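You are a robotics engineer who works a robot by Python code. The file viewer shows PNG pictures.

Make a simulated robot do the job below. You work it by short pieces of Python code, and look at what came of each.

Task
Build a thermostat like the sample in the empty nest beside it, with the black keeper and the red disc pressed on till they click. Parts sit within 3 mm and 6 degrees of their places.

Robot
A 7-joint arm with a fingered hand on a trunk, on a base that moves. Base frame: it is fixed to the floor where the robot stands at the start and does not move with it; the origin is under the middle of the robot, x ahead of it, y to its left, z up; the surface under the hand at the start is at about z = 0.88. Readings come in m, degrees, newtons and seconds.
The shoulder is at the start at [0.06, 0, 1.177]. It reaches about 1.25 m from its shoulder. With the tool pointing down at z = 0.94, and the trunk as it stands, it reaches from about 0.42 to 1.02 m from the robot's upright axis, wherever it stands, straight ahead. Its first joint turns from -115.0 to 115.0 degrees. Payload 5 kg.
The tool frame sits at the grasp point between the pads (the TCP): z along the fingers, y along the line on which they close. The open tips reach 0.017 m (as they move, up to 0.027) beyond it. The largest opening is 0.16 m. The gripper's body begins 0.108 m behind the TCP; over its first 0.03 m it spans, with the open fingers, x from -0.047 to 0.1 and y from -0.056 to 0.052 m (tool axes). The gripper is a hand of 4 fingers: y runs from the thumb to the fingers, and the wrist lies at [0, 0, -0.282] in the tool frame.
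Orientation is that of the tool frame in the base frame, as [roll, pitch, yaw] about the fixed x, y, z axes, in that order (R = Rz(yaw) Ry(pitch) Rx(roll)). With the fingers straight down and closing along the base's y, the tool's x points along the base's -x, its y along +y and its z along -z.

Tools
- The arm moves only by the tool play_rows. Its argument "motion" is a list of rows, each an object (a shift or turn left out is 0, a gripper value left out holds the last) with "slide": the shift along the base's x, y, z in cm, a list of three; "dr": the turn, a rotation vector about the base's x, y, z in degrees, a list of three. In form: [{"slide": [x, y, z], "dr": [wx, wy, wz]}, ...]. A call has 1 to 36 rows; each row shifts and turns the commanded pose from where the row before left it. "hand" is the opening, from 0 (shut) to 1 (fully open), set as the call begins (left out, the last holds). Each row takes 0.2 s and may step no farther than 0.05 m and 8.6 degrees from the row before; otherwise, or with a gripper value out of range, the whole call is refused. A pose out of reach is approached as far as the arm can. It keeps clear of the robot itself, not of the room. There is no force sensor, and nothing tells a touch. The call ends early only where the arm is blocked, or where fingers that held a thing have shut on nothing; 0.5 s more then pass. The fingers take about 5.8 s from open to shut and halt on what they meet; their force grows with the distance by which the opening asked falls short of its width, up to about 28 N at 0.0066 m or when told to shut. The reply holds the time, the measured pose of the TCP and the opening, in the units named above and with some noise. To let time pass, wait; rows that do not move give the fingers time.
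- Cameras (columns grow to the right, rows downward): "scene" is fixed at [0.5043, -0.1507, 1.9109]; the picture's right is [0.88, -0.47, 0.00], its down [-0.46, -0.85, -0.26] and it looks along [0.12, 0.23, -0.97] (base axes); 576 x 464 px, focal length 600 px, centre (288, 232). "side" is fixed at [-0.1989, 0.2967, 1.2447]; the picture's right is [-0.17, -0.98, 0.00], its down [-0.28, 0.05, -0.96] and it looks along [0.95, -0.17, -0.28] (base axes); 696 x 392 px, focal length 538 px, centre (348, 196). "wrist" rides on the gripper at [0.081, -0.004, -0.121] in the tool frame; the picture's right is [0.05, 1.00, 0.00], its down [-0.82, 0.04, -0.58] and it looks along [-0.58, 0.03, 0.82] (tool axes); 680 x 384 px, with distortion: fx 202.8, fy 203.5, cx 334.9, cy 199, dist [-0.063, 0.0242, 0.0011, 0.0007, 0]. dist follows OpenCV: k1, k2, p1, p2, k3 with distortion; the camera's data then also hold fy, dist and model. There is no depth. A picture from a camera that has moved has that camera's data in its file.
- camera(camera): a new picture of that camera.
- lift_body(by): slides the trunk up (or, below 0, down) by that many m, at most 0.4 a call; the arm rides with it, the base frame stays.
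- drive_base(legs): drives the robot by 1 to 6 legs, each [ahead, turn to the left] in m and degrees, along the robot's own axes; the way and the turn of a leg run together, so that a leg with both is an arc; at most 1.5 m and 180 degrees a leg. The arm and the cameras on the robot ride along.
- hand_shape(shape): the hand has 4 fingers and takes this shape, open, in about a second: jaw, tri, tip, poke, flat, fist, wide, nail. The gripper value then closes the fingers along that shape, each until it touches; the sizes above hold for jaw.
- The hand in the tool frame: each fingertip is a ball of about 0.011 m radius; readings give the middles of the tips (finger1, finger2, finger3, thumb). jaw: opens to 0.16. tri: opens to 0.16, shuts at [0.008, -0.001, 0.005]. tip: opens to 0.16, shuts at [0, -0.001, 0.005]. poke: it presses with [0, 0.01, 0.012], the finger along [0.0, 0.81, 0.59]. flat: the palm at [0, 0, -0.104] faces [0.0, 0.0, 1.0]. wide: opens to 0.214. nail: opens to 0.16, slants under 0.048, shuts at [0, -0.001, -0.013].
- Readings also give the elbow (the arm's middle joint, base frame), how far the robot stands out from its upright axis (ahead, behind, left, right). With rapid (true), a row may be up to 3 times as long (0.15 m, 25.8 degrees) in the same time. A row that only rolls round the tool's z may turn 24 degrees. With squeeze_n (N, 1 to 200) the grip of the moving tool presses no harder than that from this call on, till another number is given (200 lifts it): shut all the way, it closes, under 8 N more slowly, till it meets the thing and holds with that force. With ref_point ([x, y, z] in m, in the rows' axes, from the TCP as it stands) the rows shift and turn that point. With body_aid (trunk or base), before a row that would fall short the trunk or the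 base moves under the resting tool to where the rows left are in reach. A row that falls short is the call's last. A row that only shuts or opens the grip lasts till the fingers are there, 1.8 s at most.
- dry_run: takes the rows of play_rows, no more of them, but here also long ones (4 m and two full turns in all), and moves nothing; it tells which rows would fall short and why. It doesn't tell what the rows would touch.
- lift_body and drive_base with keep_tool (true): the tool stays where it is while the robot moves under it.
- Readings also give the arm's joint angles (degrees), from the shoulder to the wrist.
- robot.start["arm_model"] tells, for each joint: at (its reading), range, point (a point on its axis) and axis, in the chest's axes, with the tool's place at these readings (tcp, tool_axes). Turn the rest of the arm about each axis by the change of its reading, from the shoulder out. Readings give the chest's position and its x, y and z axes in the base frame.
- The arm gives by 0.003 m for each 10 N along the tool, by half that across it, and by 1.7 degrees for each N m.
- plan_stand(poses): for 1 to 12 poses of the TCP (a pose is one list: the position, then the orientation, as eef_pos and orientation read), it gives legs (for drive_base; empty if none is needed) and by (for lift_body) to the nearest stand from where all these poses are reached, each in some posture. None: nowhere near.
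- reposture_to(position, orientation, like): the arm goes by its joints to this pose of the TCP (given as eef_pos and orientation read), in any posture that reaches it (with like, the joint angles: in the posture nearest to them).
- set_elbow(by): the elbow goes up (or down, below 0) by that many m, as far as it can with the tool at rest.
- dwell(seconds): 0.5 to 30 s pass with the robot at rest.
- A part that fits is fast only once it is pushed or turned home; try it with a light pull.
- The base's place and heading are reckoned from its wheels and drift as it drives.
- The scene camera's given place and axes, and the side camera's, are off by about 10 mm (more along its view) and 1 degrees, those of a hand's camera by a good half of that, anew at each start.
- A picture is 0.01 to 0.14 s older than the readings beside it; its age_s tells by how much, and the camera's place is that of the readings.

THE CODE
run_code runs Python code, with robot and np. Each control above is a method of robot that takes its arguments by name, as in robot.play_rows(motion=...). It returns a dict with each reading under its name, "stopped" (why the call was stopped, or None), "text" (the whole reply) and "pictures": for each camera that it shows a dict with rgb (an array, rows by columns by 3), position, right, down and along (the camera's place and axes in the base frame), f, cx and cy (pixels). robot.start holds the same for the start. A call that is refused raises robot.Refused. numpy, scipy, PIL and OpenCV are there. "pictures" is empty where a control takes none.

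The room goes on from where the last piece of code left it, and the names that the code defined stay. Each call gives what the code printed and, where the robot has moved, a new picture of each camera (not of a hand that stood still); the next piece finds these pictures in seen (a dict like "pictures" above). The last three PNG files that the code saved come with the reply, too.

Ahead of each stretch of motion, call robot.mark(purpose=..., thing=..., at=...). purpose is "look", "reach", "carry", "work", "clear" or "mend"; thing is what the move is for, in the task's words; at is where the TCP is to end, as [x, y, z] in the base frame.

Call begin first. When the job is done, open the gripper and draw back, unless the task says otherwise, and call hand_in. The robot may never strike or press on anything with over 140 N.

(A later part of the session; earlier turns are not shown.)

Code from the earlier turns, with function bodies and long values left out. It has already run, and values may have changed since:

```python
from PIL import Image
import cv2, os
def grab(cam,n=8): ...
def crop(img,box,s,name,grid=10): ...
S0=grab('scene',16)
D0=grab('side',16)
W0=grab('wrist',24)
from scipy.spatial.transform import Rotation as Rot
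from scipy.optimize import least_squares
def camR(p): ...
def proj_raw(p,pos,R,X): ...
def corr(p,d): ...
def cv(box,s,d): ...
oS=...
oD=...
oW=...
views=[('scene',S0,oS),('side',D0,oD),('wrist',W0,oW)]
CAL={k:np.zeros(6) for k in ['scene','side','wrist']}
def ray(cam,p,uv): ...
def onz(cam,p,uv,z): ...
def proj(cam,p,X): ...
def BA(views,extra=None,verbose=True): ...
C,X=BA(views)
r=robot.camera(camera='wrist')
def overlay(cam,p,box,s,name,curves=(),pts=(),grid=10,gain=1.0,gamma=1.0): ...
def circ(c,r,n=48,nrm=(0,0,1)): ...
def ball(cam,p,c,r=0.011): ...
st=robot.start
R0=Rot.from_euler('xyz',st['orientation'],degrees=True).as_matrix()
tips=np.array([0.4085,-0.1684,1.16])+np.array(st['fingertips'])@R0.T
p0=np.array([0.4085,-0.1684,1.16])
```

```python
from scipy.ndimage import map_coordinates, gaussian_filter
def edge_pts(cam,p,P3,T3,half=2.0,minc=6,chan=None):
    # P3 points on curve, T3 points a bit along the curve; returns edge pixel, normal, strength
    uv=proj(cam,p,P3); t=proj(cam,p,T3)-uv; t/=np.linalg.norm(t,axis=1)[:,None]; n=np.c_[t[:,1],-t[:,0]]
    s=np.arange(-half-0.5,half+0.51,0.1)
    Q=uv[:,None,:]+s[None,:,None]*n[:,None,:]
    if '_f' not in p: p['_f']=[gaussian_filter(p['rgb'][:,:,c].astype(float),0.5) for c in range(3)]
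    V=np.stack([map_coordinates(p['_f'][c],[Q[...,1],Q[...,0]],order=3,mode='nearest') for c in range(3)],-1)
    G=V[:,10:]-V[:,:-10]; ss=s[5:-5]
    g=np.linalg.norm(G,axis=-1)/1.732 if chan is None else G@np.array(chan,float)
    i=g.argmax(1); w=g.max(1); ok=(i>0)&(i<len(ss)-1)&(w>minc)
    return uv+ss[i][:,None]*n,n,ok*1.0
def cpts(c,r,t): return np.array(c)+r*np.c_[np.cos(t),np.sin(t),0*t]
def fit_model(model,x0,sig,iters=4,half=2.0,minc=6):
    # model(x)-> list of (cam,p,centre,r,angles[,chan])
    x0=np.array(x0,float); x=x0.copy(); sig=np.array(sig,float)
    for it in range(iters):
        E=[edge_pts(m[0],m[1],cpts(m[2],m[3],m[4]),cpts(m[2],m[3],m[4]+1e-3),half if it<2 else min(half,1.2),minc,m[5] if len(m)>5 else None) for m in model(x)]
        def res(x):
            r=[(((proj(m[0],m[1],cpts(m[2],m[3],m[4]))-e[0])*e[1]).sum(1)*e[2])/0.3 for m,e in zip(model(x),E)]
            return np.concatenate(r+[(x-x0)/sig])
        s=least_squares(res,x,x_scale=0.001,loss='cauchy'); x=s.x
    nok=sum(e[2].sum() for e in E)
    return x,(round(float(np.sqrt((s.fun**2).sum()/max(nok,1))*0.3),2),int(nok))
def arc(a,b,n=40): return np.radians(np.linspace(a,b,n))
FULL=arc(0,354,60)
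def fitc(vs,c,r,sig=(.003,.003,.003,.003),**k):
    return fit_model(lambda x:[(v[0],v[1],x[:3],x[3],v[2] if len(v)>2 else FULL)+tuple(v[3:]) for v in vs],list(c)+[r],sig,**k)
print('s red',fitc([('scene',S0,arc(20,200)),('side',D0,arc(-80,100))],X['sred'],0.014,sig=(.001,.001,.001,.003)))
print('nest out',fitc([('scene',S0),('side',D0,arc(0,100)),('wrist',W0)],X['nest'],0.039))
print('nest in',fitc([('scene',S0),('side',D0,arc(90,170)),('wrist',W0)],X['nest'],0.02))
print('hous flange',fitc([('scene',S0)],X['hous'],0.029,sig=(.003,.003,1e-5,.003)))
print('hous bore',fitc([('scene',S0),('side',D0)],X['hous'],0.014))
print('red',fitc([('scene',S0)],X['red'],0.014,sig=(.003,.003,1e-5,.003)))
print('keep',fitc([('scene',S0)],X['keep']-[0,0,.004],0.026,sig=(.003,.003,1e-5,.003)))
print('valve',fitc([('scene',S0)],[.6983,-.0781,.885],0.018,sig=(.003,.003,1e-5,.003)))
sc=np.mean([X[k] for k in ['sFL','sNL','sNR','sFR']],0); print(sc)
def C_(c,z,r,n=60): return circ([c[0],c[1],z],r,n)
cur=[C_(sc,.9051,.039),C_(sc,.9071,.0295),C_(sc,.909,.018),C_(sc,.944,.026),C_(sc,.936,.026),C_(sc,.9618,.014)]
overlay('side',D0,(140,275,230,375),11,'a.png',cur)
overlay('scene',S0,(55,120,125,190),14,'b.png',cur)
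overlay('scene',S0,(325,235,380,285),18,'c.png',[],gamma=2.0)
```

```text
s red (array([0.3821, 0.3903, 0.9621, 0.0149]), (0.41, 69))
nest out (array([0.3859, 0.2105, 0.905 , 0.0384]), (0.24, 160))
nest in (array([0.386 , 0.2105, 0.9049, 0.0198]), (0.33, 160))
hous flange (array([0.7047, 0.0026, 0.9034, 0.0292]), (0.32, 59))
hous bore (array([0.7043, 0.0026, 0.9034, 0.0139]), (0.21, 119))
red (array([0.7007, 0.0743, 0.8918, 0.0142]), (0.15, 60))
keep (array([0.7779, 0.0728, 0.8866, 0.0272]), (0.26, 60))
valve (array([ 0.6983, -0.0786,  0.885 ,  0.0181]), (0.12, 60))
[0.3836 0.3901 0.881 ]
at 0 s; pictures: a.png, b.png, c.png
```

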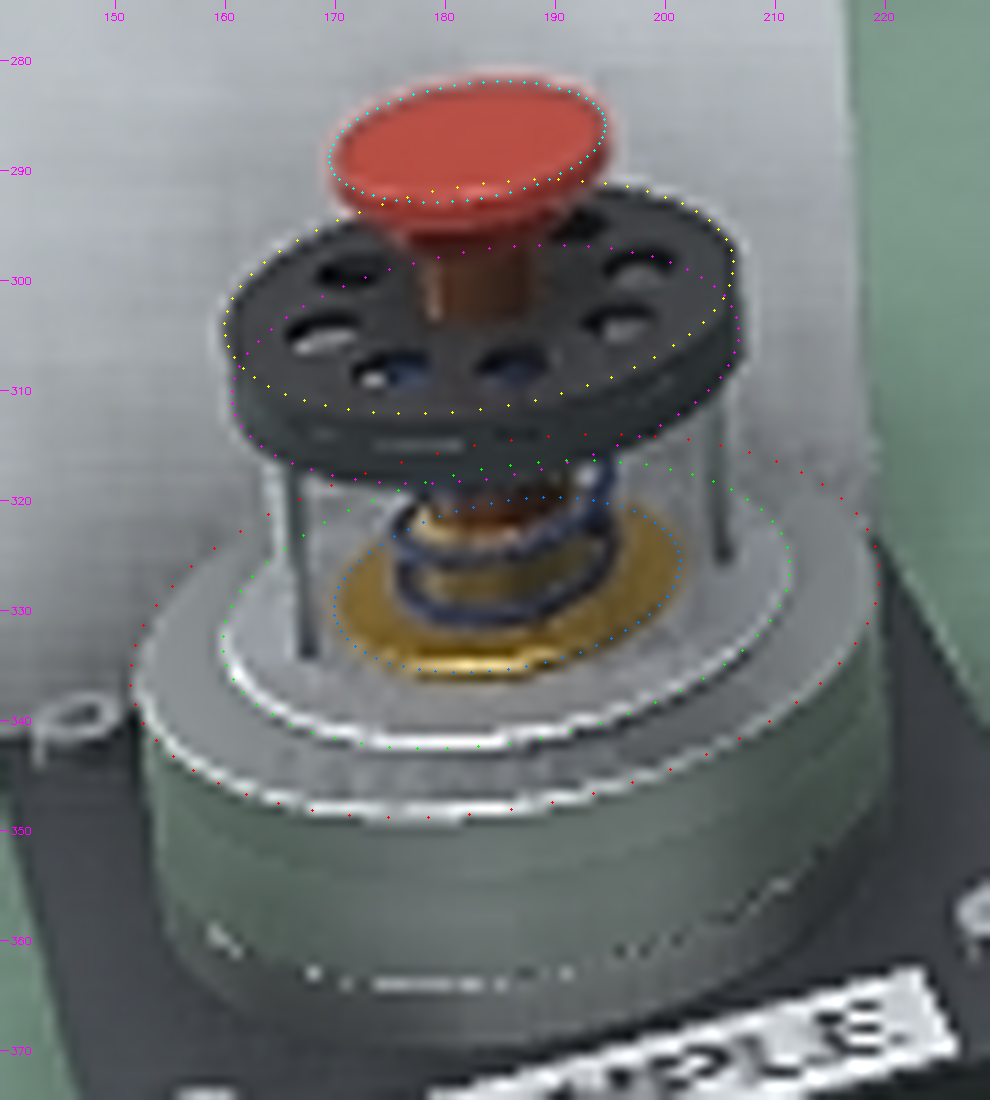

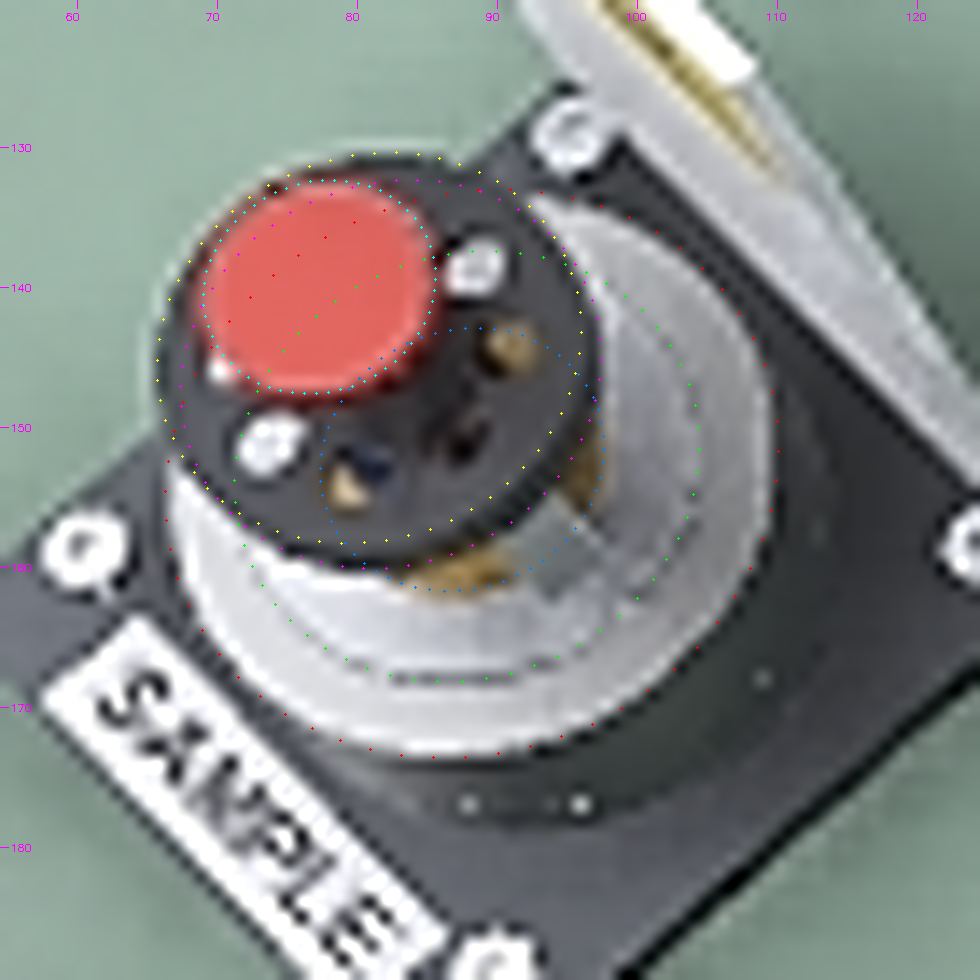

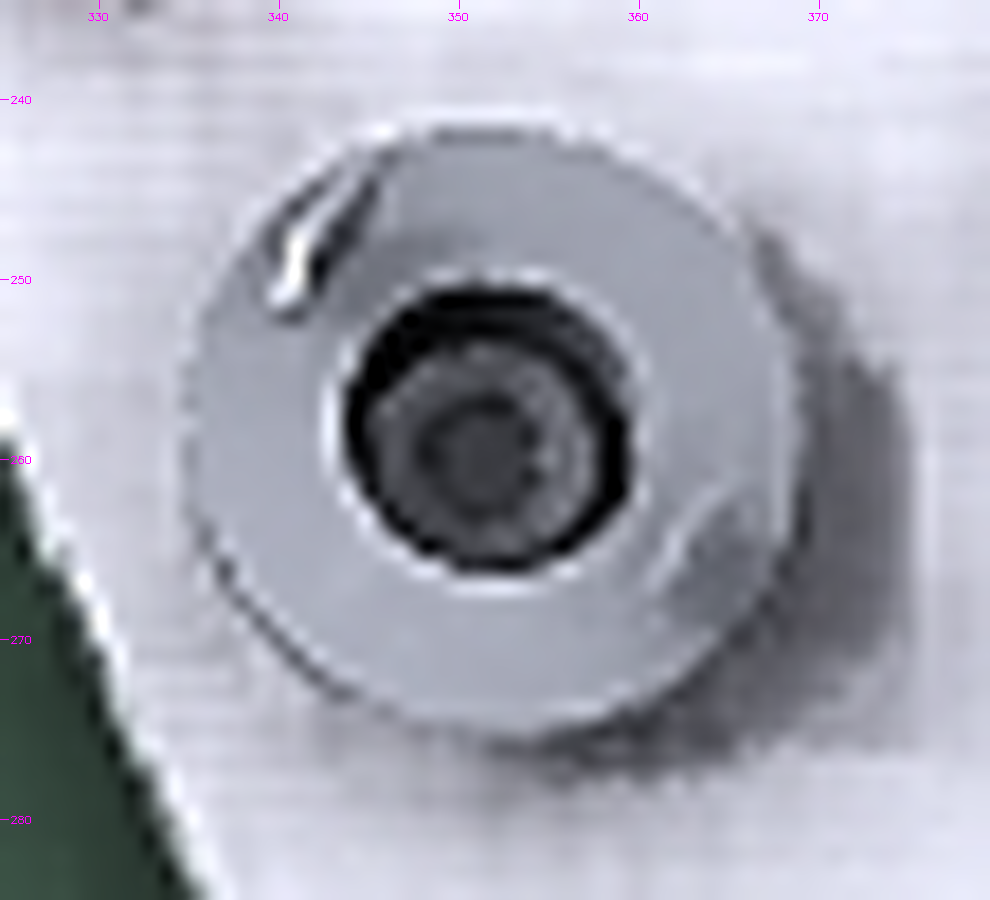

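```python
def pol(P,c):
    d=np.atleast_2d(P)[:,:2]-np.array(c)[:2]; return np.c_[np.hypot(*d.T)*1000,np.degrees(np.arctan2(d[:,1],d[:,0]))].round(1)
def px(box,s,L): return np.array([(box[0]+a/s-0.5,box[1]+b/s-0.5) for a,b in L])
q=onz('side',D0,px((140,275),11,[(308,657),(724,565)]),.9073); print('sample post near ends',pol(q,sc),pol(q[0],q[1]))
q=onz('scene',S0,px((55,120),14,[(550,600),(612,548)]),.9073); print('sample right post',pol(q,sc))
q=onz('side',D0,px((140,275),11,[(352,272),(322,331),(392,369),(513,365),(618,320),(640,262)]),.944); print('sample holes',pol(q,sc), pol(q,sc)[:,1]%45)
q=onz('scene',S0,px((295,170),6,[(433,168),(474,181),(495,217),(482,257),(442,276),(401,262),(383,226),(393,184)]),.8906); print('tray holes',q.mean(0),pol(q,q.mean(0)), pol(q,q.mean(0))[:,1]%45)
print('plate',pol(X['sFL'],X['sFR']),pol(X['bFL'],X['bFR']))
def posts(c,z0,z1,yaw,r0=.0205,r1=.023,w=.006):
    u=np.array([np.cos(np.radians(yaw)),np.sin(np.radians(yaw)),0]); v=np.array([-u[1],u[0],0]); P=[]
    for sg in (1,-1):
        for r in (r0,r1):
            for z in (z0,z1):
                for t in np.linspace(-w,w,7): P.append(np.array([c[0],c[1],z])+sg*r*u+t*v)
            for t in (-w,w):
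                for z in np.linspace(z0,z1,10): P.append(np.array([c[0],c[1],z])+sg*r*u+t*v)
    return np.array(P)
h=X['hous']
cur=[posts(h,.9034,.9324,118),C_(h,.9034,.029),C_(h,.8828,.0185),C_(X['stem'],.943,.0055),C_(X['stem'],.8828,.009),C_(X['stem'],.8928,.009)]
overlay('side',D0,(395,185,445,245),16,'a.png',cur)
overlay('scene',S0,(325,225,405,285),14,'b.png',cur,gamma=2.0)
overlay('side',D0,(150,295,220,345),15,'c.png',[posts(sc,.9073,.936,107.3)])
```

```text
sample post near ends [[ 21.7 114.6]
 [ 22.5 -82.3]] [[ 43.8 106. ]]
sample right post [[ 22.2 -84.5]
 [ 22.6 -58.4]]
sample holes [[  15.8   64.1]
 [  16.7  111.3]
 [  17.3  155. ]
 [  17.5 -163.5]
 [  17.1 -120.1]
 [  16.5  -74.8]] [19.1 21.3 20.  16.5 14.9 15.2]
tray holes [0.7774 0.0732 0.8906] [[  16.5   65.1]
 [  16.6   20.4]
 [  16.8  -23.5]
 [  16.7  -69.2]
 [  16.8 -115.8]
 [  16.8 -159.8]
 [  16.2  157.2]
 [  17.2  110.1]] [20.1 20.4 21.5 20.8 19.2 20.2 22.2 20.1]
plate [[ 83.  107.3]] [[ 82.7 107.4]]
at 0 s; pictures: a.png, b.png, c.png
```

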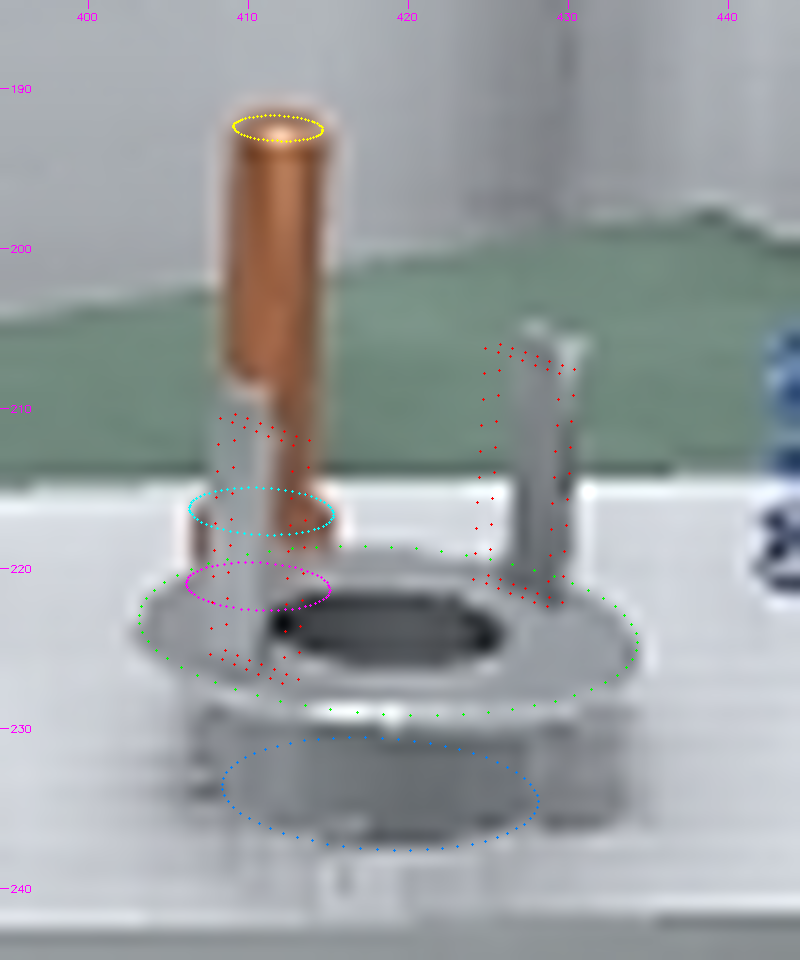

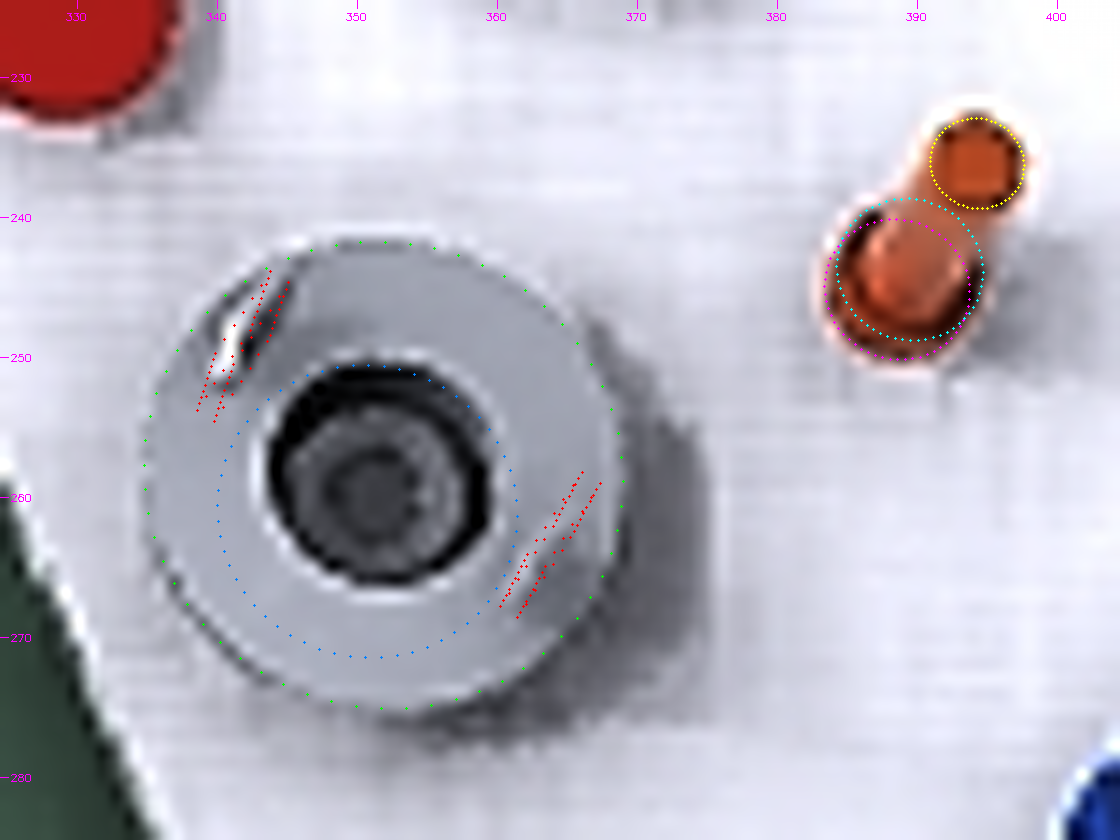

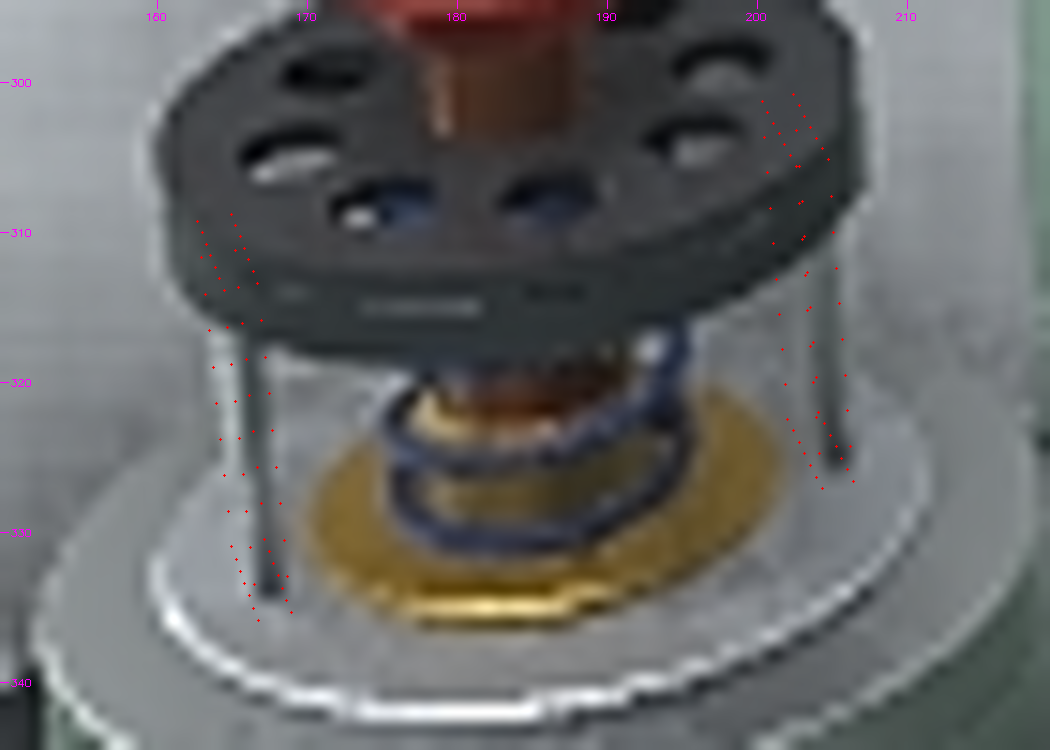

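```python
RD=np.diag([-1.,1.,-1.])
def Rz(d): return Rot.from_euler('z',d,degrees=True).as_matrix()
TC_R=RD.T@camR(W0); TC_p=np.array([0.0807,-0.004,-0.1207])
def toolpose(w):
    R=camR(w)@TC_R.T; return np.array(w['position'])-R@TC_p,R
LOG=[]
def show(r):
    w=robot.camera(camera='wrist')['pictures']['wrist']; p,R=toolpose(w)
    LOG.append(({k:v for k,v in r.items() if k!='pictures'},{k:v for k,v in w.items() if k!='rgb'}))
    print('t',r['time'],'stopped',r['stopped'],'eef',r['eef_pos'],r['orientation'],'open',r['opening'])
    print('   tool(cam)',p,np.degrees(Rot.from_matrix(R@RD.T).as_rotvec()).round(2),'cmd',CMD['p'],np.degrees(Rot.from_matrix(CMD['R']@RD.T).as_rotvec()).round(2))
    print('   tips',r['fingertips'],'joints',r['joint angles'],'chest',r['chest position'])
    return p,R
CMD=dict(p=toolpose(W0)[0],R=RD.copy())
def plan(wps,R1=None,v=0.04,blend=0.04,nmin=1,turn=(0,1),ease=True):
    P=[CMD['p']]+[np.array(w,float) for w in wps]; D=[P[0]]
    for i in range(1,len(P)-1):
        a,b,c=P[i-1],P[i],P[i+1]; la,lc=np.linalg.norm(b-a),np.linalg.norm(c-b)
        bl=blend[i-1] if np.ndim(blend) else blend
        A=b+(a-b)/la*min(bl,la/2); Cc=b+(c-b)/lc*min(bl,lc/2)
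        D+=[(1-t)**2*A+2*t*(1-t)*b+t*t*Cc for t in np.linspace(0,1,20)]
    D=np.array(D+[P[-1]]); s=np.r_[0,np.cumsum(np.linalg.norm(np.diff(D,axis=0),axis=1)+1e-12)]; L=s[-1]
    rv=np.zeros(3) if R1 is None else np.degrees(Rot.from_matrix(R1@CMD['R'].T).as_rotvec())
    for n in range(nmin,37):
        k=np.arange(n); w=np.minimum(1,np.minimum((k+0.7)/3,(n-k-0.4)/4)) if ease else np.ones(n)
        u=np.r_[0,np.cumsum(w)]/w.sum()
        Q=np.stack([np.interp(u*L,s,D[:,j]) for j in range(3)],1); f=np.clip((u-turn[0])/(turn[1]-turn[0]),0,1)
        if np.linalg.norm(np.diff(Q,axis=0),axis=1).max()<=v and np.diff(f).max()*np.linalg.norm(rv)<=8.2: break
    else: raise ValueError('too long')
    return [dict(slide=[float(a) for a in (Q[i+1]-Q[i])*100],dr=[float(a) for a in rv*(f[i+1]-f[i])]) for i in range(n)]
def go(wps,R1=None,opening=None,squeeze=None,hold=0,**k):
    rows=plan(wps,R1,**k)+[dict(slide=[0,0,0])]*hold
    kw={}
    if opening is not None: kw['hand']=float(opening/0.16)
    if squeeze is not None: kw['squeeze_n']=squeeze
    r=robot.play_rows(motion=rows,**kw)
    CMD['p']=np.array(wps[-1],float)
    if R1 is not None: CMD['R']=R1
    print(len(rows),'rows'); show(r); return r
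robot.mark(purpose='reach',thing='grey housing of the thermostat',at=[0.704,0.003,0.927])
r=robot.hand_shape(shape='tip'); show(r)
r=robot.lift_body(by=-0.08); CMD['p']=CMD['p']+[0,0,-0.08]; show(r)
W1=grab('wrist',16); D1=grab('side',8); S1=grab('scene',8)
```

```text
t 0.9 stopped None eef [0.4081, -0.1667, 1.1609] [180.0, 0.0, 180.0] open 0.1599
   tool(cam) [ 0.4085 -0.1682  1.1599] [ 0.01 -0.   -0.  ] cmd [ 0.4085 -0.1682  1.1599] [0. 0. 0.]
   tips [[0.03, 0.1221, -0.0111], [-0.0008, 0.0899, 0.0065], [-0.03, 0.1215, -0.0119], [-0.0004, -0.0924, 0.004]] joints [44.8, -6.5, 17.7, 132.2, 2.5, 54.1, -118.7] chest [0.0003, 0.0001, 1.1765]
t 2.5 stopped None eef [0.4084, -0.1696, 1.0798] [180.0, 0.0, 180.0] open 0.1599
   tool(cam) [ 0.4083 -0.1685  1.0805] [-0.12 -0.05  0.02] cmd [ 0.4085 -0.1682  1.0799] [0. 0. 0.]
   tips [[0.03, 0.1221, -0.0111], [0.0011, 0.0897, 0.0061], [-0.03, 0.1215, -0.0119], [-0.0004, -0.0924, 0.004]] joints [44.5, -6.6, 17.5, 132.1, 2.5, 54.2, -118.6] chest [-0.0003, 0.0, 1.0969]
at 2 s; pictures: scene, wrist, side
```

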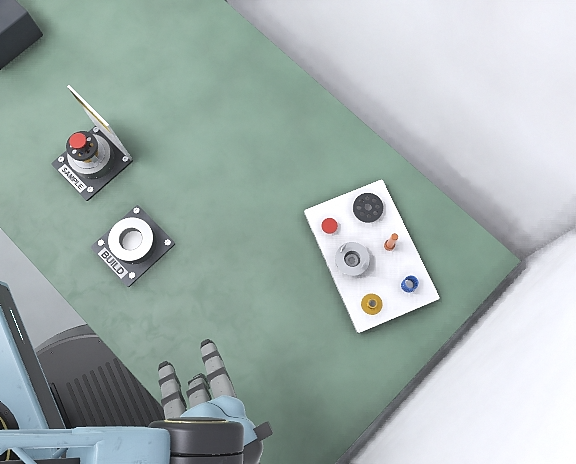

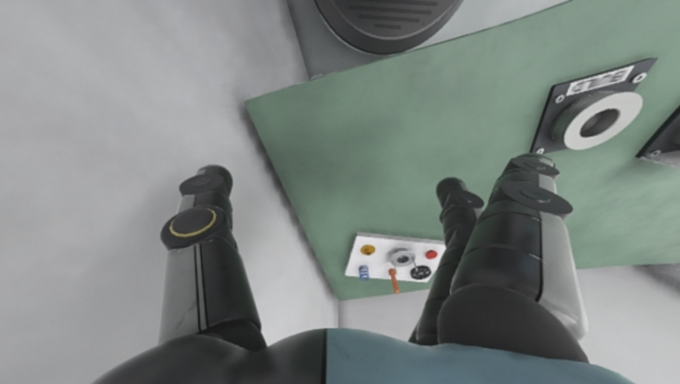

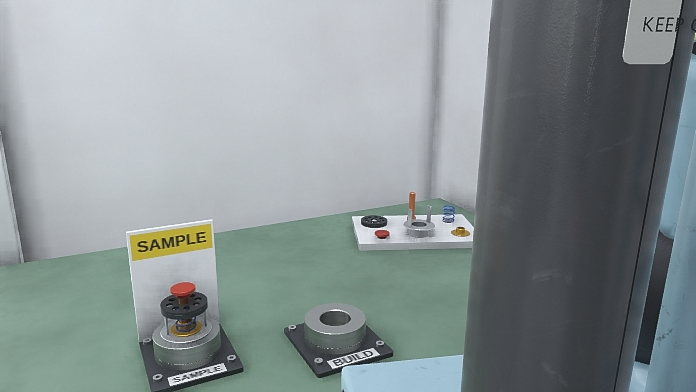

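```python
r=go([[0.70,0.0,1.02],[0.7043,0.0026,0.975]],Rz(21)@RD,opening=0.068,blend=0.06,v=0.035)
W2=grab('wrist',24); D2=grab('side',8); S2=grab('scene',8); r2=r
crop(W2['rgb'],(200,100,500,260),4,'a.png',20)
crop(D2['rgb'],(320,120,490,260),7,'b.png')
crop(D1['rgb'],(275,290,405,385),9,'c.png')
```

```text
15 rows
t 5.8 stopped None eef [0.7047, 0.0036, 0.9776] [179.7, 0.1, -159.2] open 0.0681
   tool(cam) [0.705  0.0046 0.9769] [ 0.13 -0.13 20.87] cmd [0.7043 0.0026 0.975 ] [ 0.  0. 21.]
   tips [[0.0295, 0.1203, -0.0107], [0.0003, 0.0452, 0.0057], [-0.0298, 0.1202, -0.0118], [0.0003, -0.047, 0.0041]] joints [21.4, 29.5, 28.2, 103.3, -17.0, 51.4, -96.4] chest [-0.0003, 0.0002, 1.0969]
at 6 s; pictures: scene, wrist, side, a.png, b.png, c.png
```

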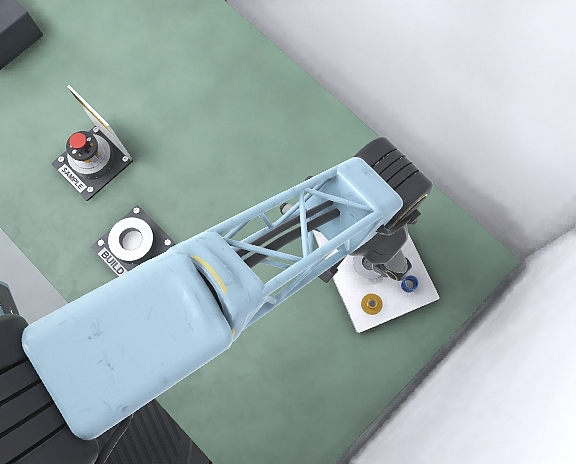

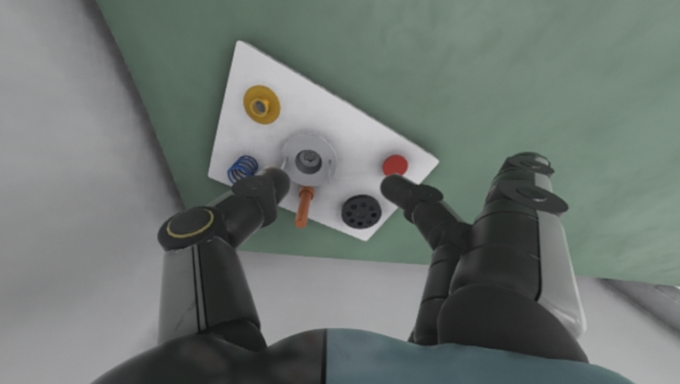

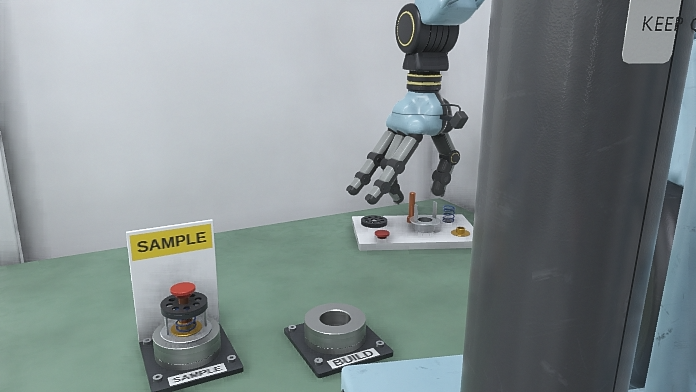

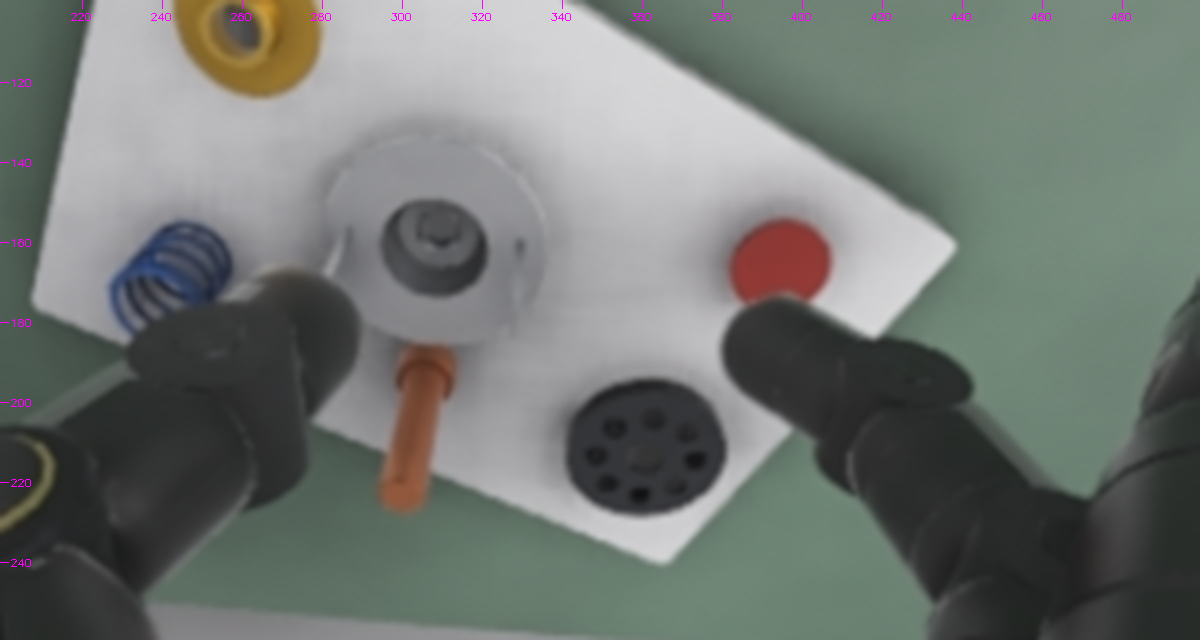

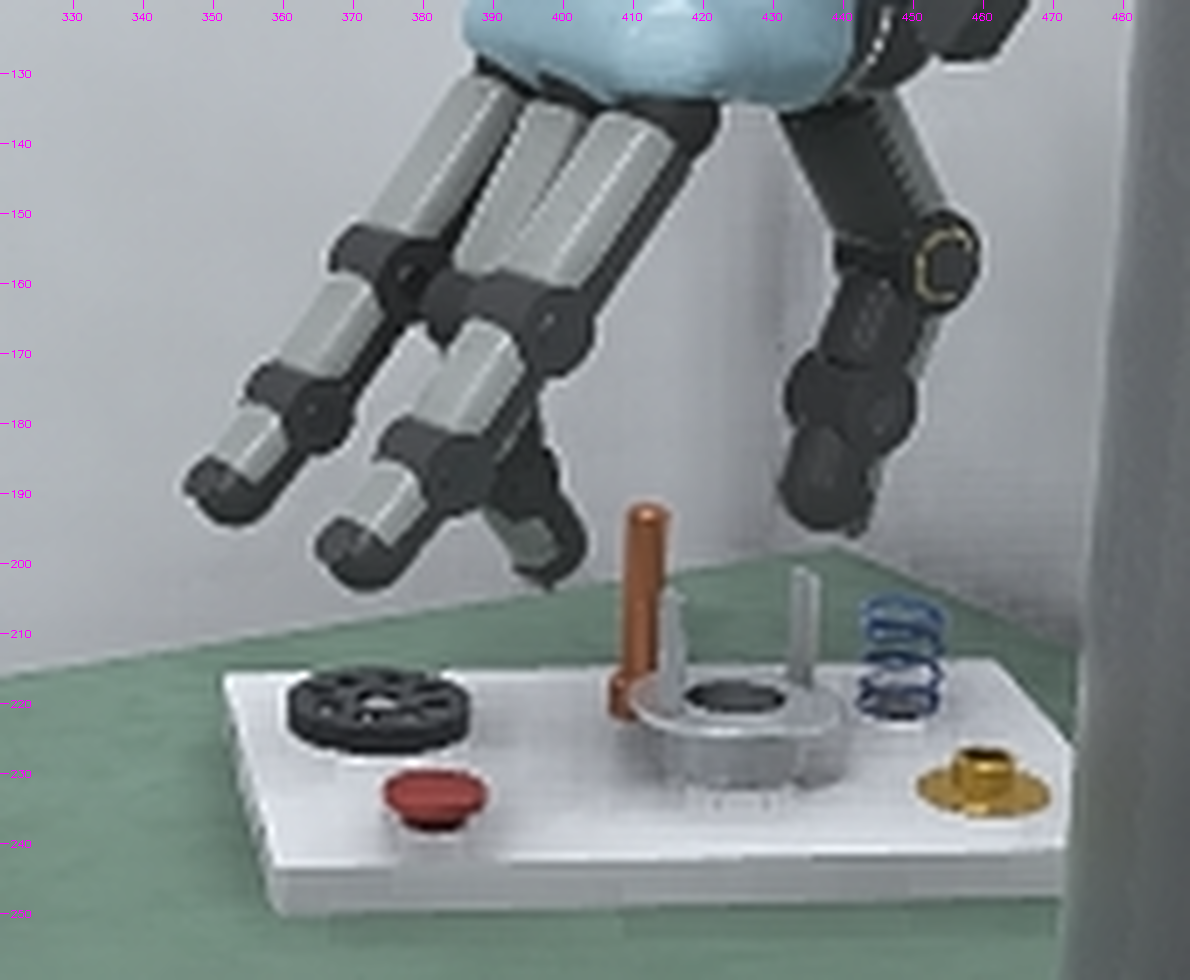

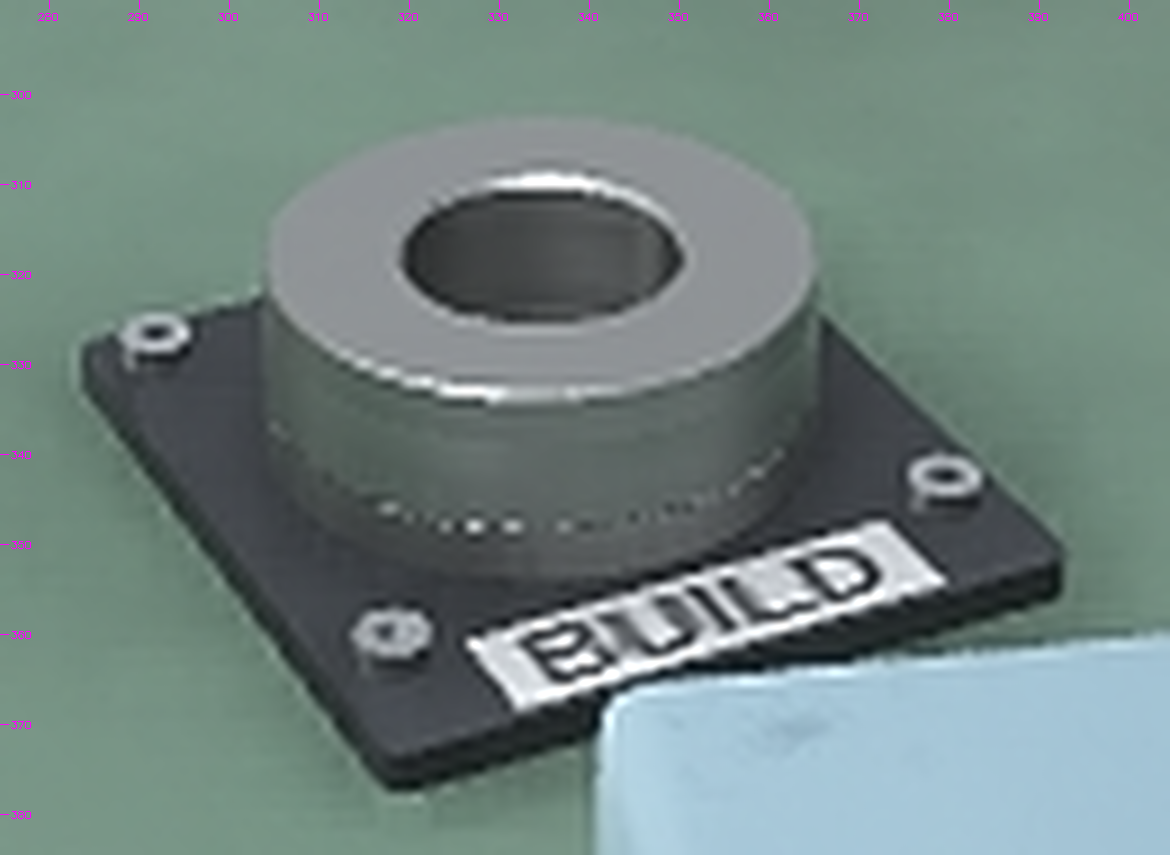

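```python
print(r2['text'])
overlay('wrist',W2,(195,30,450,250),5,'a.png',pts=[X[k] for k in ['tNL','tNR','tFL','tFR','red','keep','stem','valve','hous']],gain=1.3)
overlay('wrist',W1,(520,45,680,175),7,'b.png',pts=[X[k] for k in ['bNL','bNR','bFR','sFR','nest']],gain=1.2)
crop(S2['rgb'],(325,225,445,340),9,'c.png')
```

```text
time: 5.8
eef_pos: [0.7047, 0.0036, 0.9776]
orientation: [179.7, 0.1, -159.2]
opening: 0.0681
shape: tip
fingertips: [[0.0295, 0.1203, -0.0107], [0.0003, 0.0452, 0.0057], [-0.0298, 0.1202, -0.0118], [0.0003, -0.047, 0.0041]]
joint angles: [21.4, 29.5, 28.2, 103.3, -17.0, 51.4, -96.4]
elbow: [0.3291, -0.0819, 1.5115]
joints allow a turn about the tool's z of: [330.0, -110.0]
trunk travel left (down, up): [-0.452, 0.538]
robot x, y, heading: [0.0006, 0.0023, 0.2]
stands out: [0.767, 0.31, 0.35, 0.35]
chest position: [-0.0003, 0.0002, 1.0969]
chest axes: [[1.0, 0.0, -0.0001], [0.0, 1.0, -0.0001], [0.0001, 0.0001, 1.0]]
at 6 s; pictures: a.png, b.png, c.png
```

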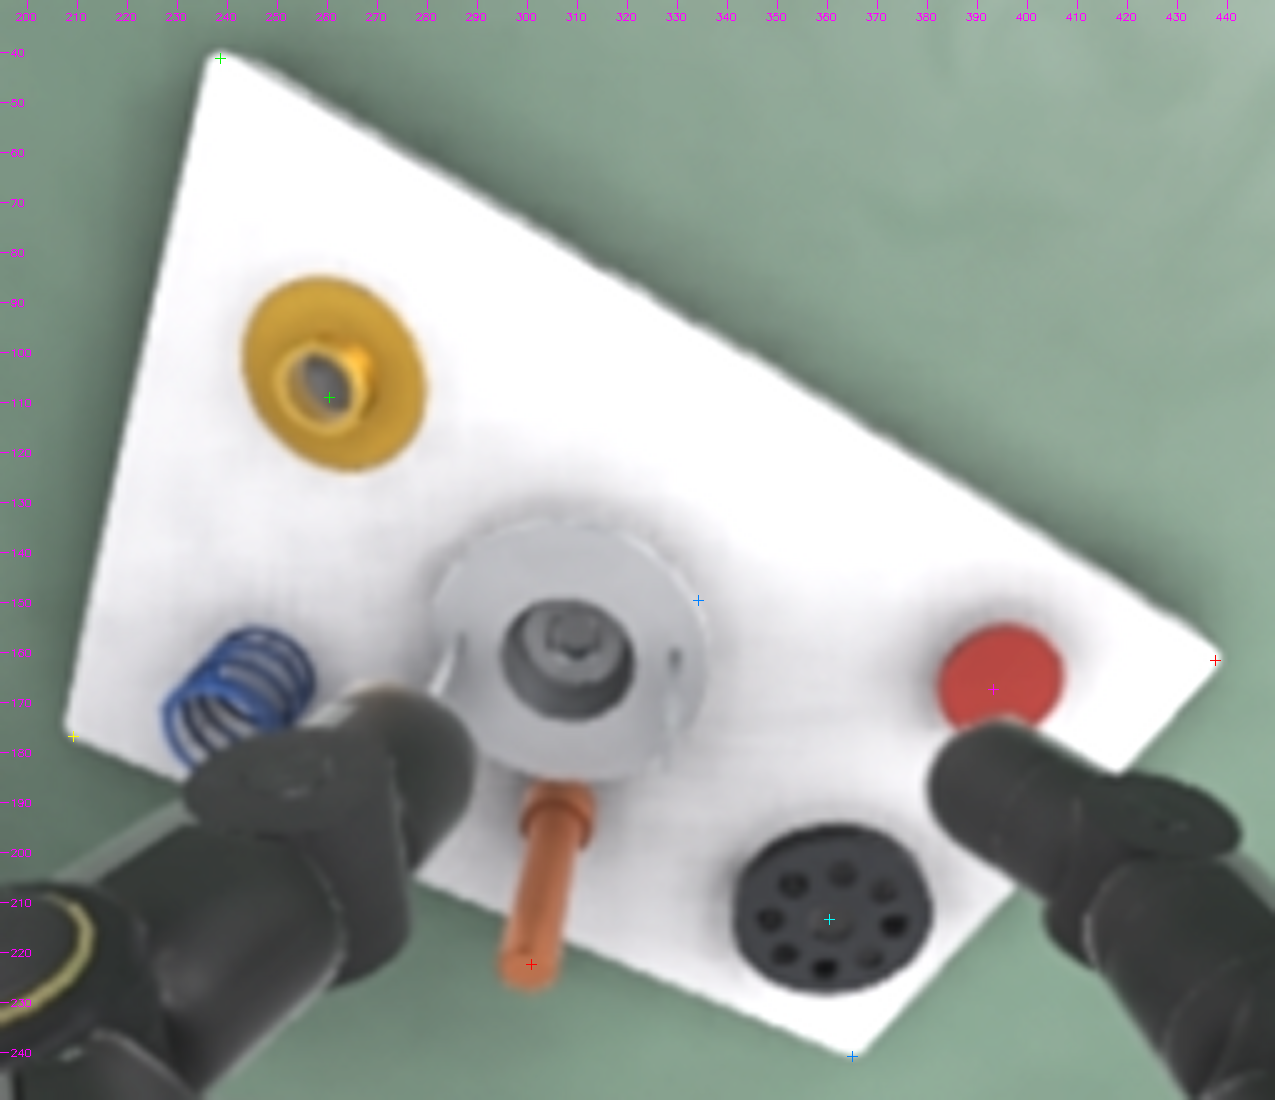

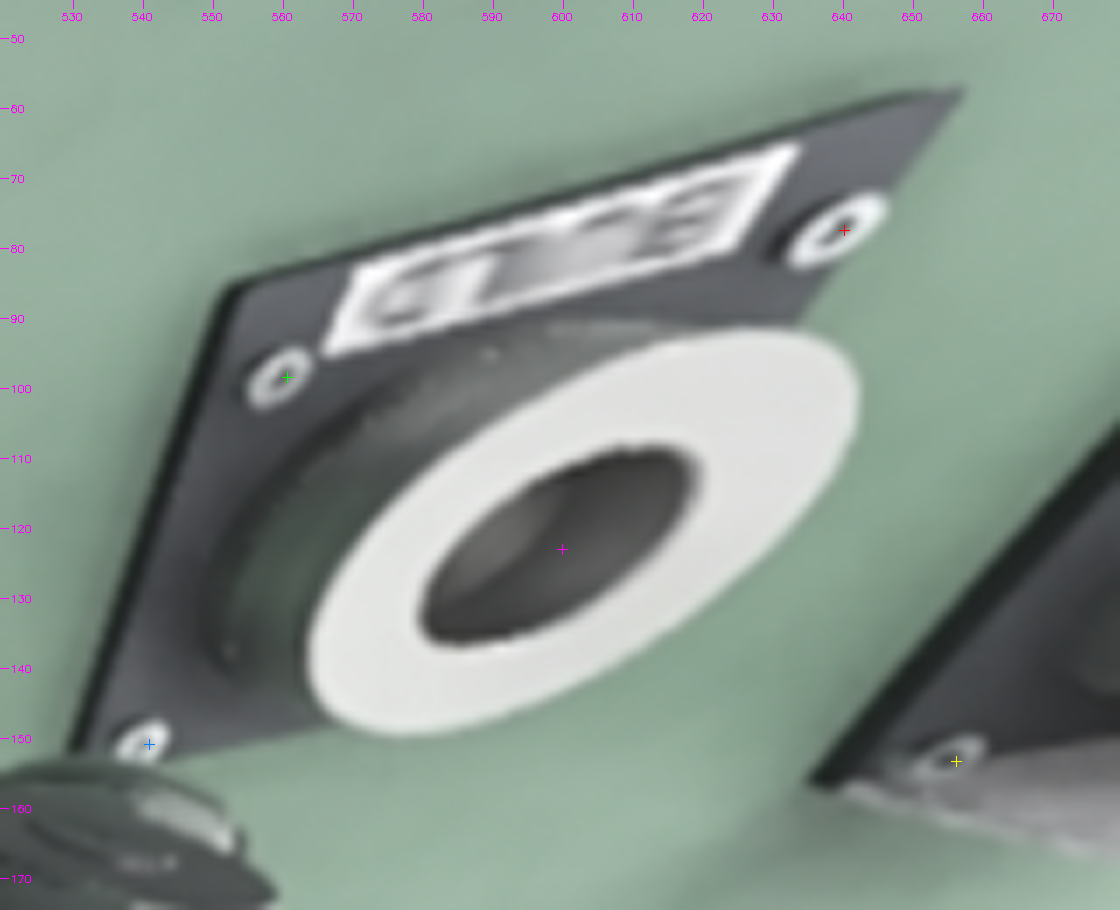

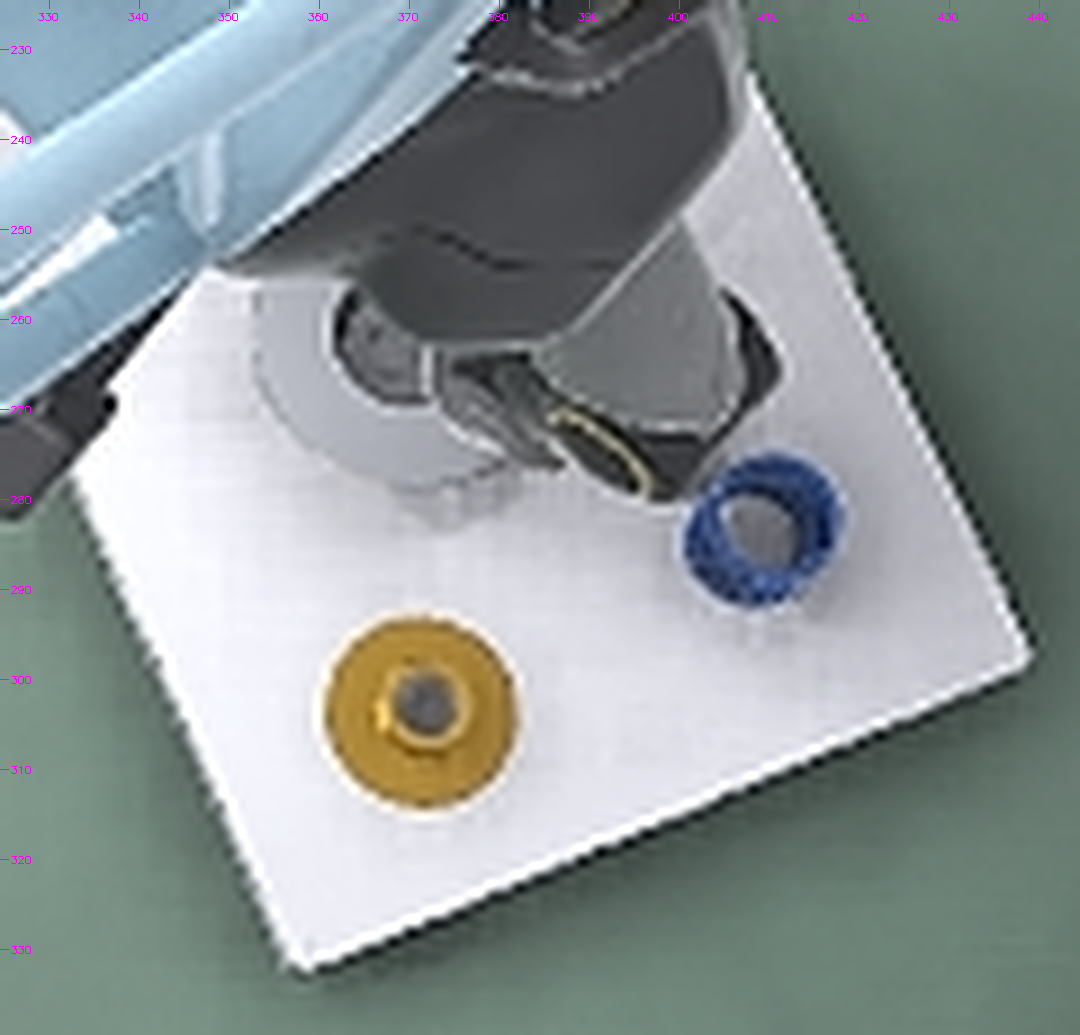

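```python
oW2=cv((195,30),5,dict(tNR=(209,44),tNL=(1226,658),tFL=(857,1062),tFR=(61,732),valve=(319,388),red=(1002,681),keep=(831,921),stem=(528,968)))
oW1=cv((520,45),7,dict(bNL=(838,230),bNR=(280,378),bFR=(142,743),sFR=(948,759)))
oD.update(cv((275,290),9,dict(bFL=(156,332),bNR=(945,475),bNL=(391,632),nest=(542,254))))
views=[('scene',S0,oS),('side',D0,oD),('wrist',W0,oW),('wrist',W1,oW1),('wrist',W2,oW2)]
C,X=BA(views); CAL.update(C)
p,R=toolpose(W2)
tp=np.array([[.03,.1205,-.011],[0,.045,.006],[-.03,.1205,-.011],[0,-.047,.004]]); rr=[.011,.011,.011,.013]
tips=p+tp@R.T
overlay('wrist',W2,(230,130,440,230),6,'a.png',[ball('wrist',W2,t,q) for t,q in zip(tips,rr)],gamma=0.7)
overlay('side',D2,(335,160,475,245),9,'b.png',[ball('side',D2,t,q) for t,q in zip(tips,rr)],gamma=0.8)
```

```text
cost 24.394423014310124 163
scene [ 1.0875  6.3154 10.8088] [ 0.5872 -0.2942 -0.4431] +- [4.8971 5.0999 5.3581] [0.2626 0.2475 0.2492]
side [ 0.2958  2.6761 -9.9725] [-0.2022  0.104  -0.478 ] +- [3.5249 4.6861 3.217 ] [0.1716 0.2525 0.1469]
wrist [-2.8738  2.6811 -3.9254] [-0.5759 -0.481  -0.2843] +- [3.1228 3.4273 4.9918] [0.1112 0.164  0.2076]
bFL [0.4144 0.2587 0.8838] [2.5593 2.5472 4.8626]
bFR [0.439  0.1801 0.8837] [2.7822 2.6033 4.8639]
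bNL [0.3352 0.234  0.8837] [2.4517 2.4981 4.8595]
bNR [0.3599 0.155  0.8837] [2.7231 2.5353 4.8615]
hous [ 0.7042 -0.0006  0.9099] [3.7314 3.3086 5.0222]
keep [0.7766 0.0692 0.8977] [3.7575 3.4071 5.0825]
nest [0.3864 0.207  0.9079] [2.6084 2.5271 4.8547]
red [0.6996 0.071  0.8984] [3.4987 3.1917 5.0022]
sFL [0.4115 0.438  0.8837] [2.2817 2.5876 4.8661]
sFR [0.4361 0.3592 0.8837] [2.3444 2.6521 4.8612]
sNL [0.3324 0.413  0.8837] [2.1756 2.5258 4.8651]
sNR [0.3569 0.3341 0.8838] [2.2513 2.5154 4.8634]
sgL [0.4145 0.4482 1.0253] [2.184  2.5949 4.7438]
sgR [0.4454 0.3527 1.0255] [2.3347 2.568  4.7398]
sred [0.3835 0.386  0.9642] [2.2203 2.5304 4.7963]
stem [ 0.7758 -0.0069  0.9501] [3.9091 3.4976 5.015 ]
tFL [0.8278 0.1058 0.8903] [3.8687 3.5203 5.0368]
tFR [ 0.8059 -0.127   0.8902] [4.2987 3.7691 5.0375]
tNL [0.6753 0.1191 0.8901] [3.3056 3.0783 5.0274]
tNR [ 0.6542 -0.1132  0.8902] [3.9082 3.3424 5.0323]
valve [ 0.6982 -0.0813  0.9009] [3.8976 3.4089 5.0205]
scene {'sFL': (-0.0, -0.1), 'sNL': (-0.1, -0.1), 'sNR': (0.0, -0.1), 'sFR': (-0.0, 0.0), 'bFL': (0.0, 0.1), 'bNL': (0.1, -0.0), 'bNR': (0.3, 0.2), 'bFR': (0.2, 0.1), 'nest': (-0.0, -0.2), 'sred': (0.0, 0.1), 'sgL': (-0.1, -0.1), 'sgR': (0.1, -0.0), 'tNL': (-0.3, -0.3), 'tFL': (-0.1, -0.3), 'tFR': (-0.1, 0.2), 'tNR': (0.3, -0.1), 'red': (-0.6, 0.2), 'keep': (-0.0, 0.0), 'stem': (-0.0, 0.2), 'valve': (0.1, 0.2), 'hous': (0.0, 0.0)}
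side {'sFL': (0.1, 0.1), 'sNL': (0.1, 0.0), 'sNR': (-0.2, 0.0), 'bFL': (-0.1, 0.2), 'bNL': (0.2, -0.0), 'sred': (-0.0, -0.0), 'sgL': (0.1, -0.1), 'sgR': (0.0, 0.2), 'tFL': (-0.6, -0.0), 'tNL': (0.2, -0.8), 'tFR': (0.1, 0.1), 'red': (0.2, 0.2), 'keep': (0.0, 0.2), 'stem': (-0.1, 0.1), 'valve': (0.2, -0.0), 'hous': (-0.0, -0.1), 'bNR': (-0.1, 0.0), 'nest': (-0.2, -0.2)}
wrist {'bNL': (-0.2, -0.4), 'bNR': (-0.2, -0.3), 'bFR': (-0.2, -0.4), 'sNR': (-0.3, -0.3), 'sFR': (-0.4, -0.2), 'nest': (-0.5, 0.2), 'tNR': (0.1, 0.1), 'tFR': (-0.2, 0.1), 'tFL': (-0.3, -0.3), 'red': (0.3, -0.1), 'keep': (0.1, 0.5), 'stem': (0.0, 0.5), 'valve': (-0.0, 0.2), 'hous': (0.0, -0.2)}
wrist {'bNL': (0.4, 0.3), 'bNR': (0.4, 0.1), 'bFR': (0.4, 0.2), 'sFR': (0.3, 0.3)}
wrist {'tNR': (0.0, -0.2), 'tNL': (-0.1, -0.1), 'tFL': (-0.4, -0.5), 'tFR': (0.2, 0.2), 'valve': (0.2, 0.0), 'red': (-0.2, 0.4), 'keep': (-0.0, -0.1), 'stem': (0.0, -0.1)}
at 6 s; pictures: a.png, b.png
```

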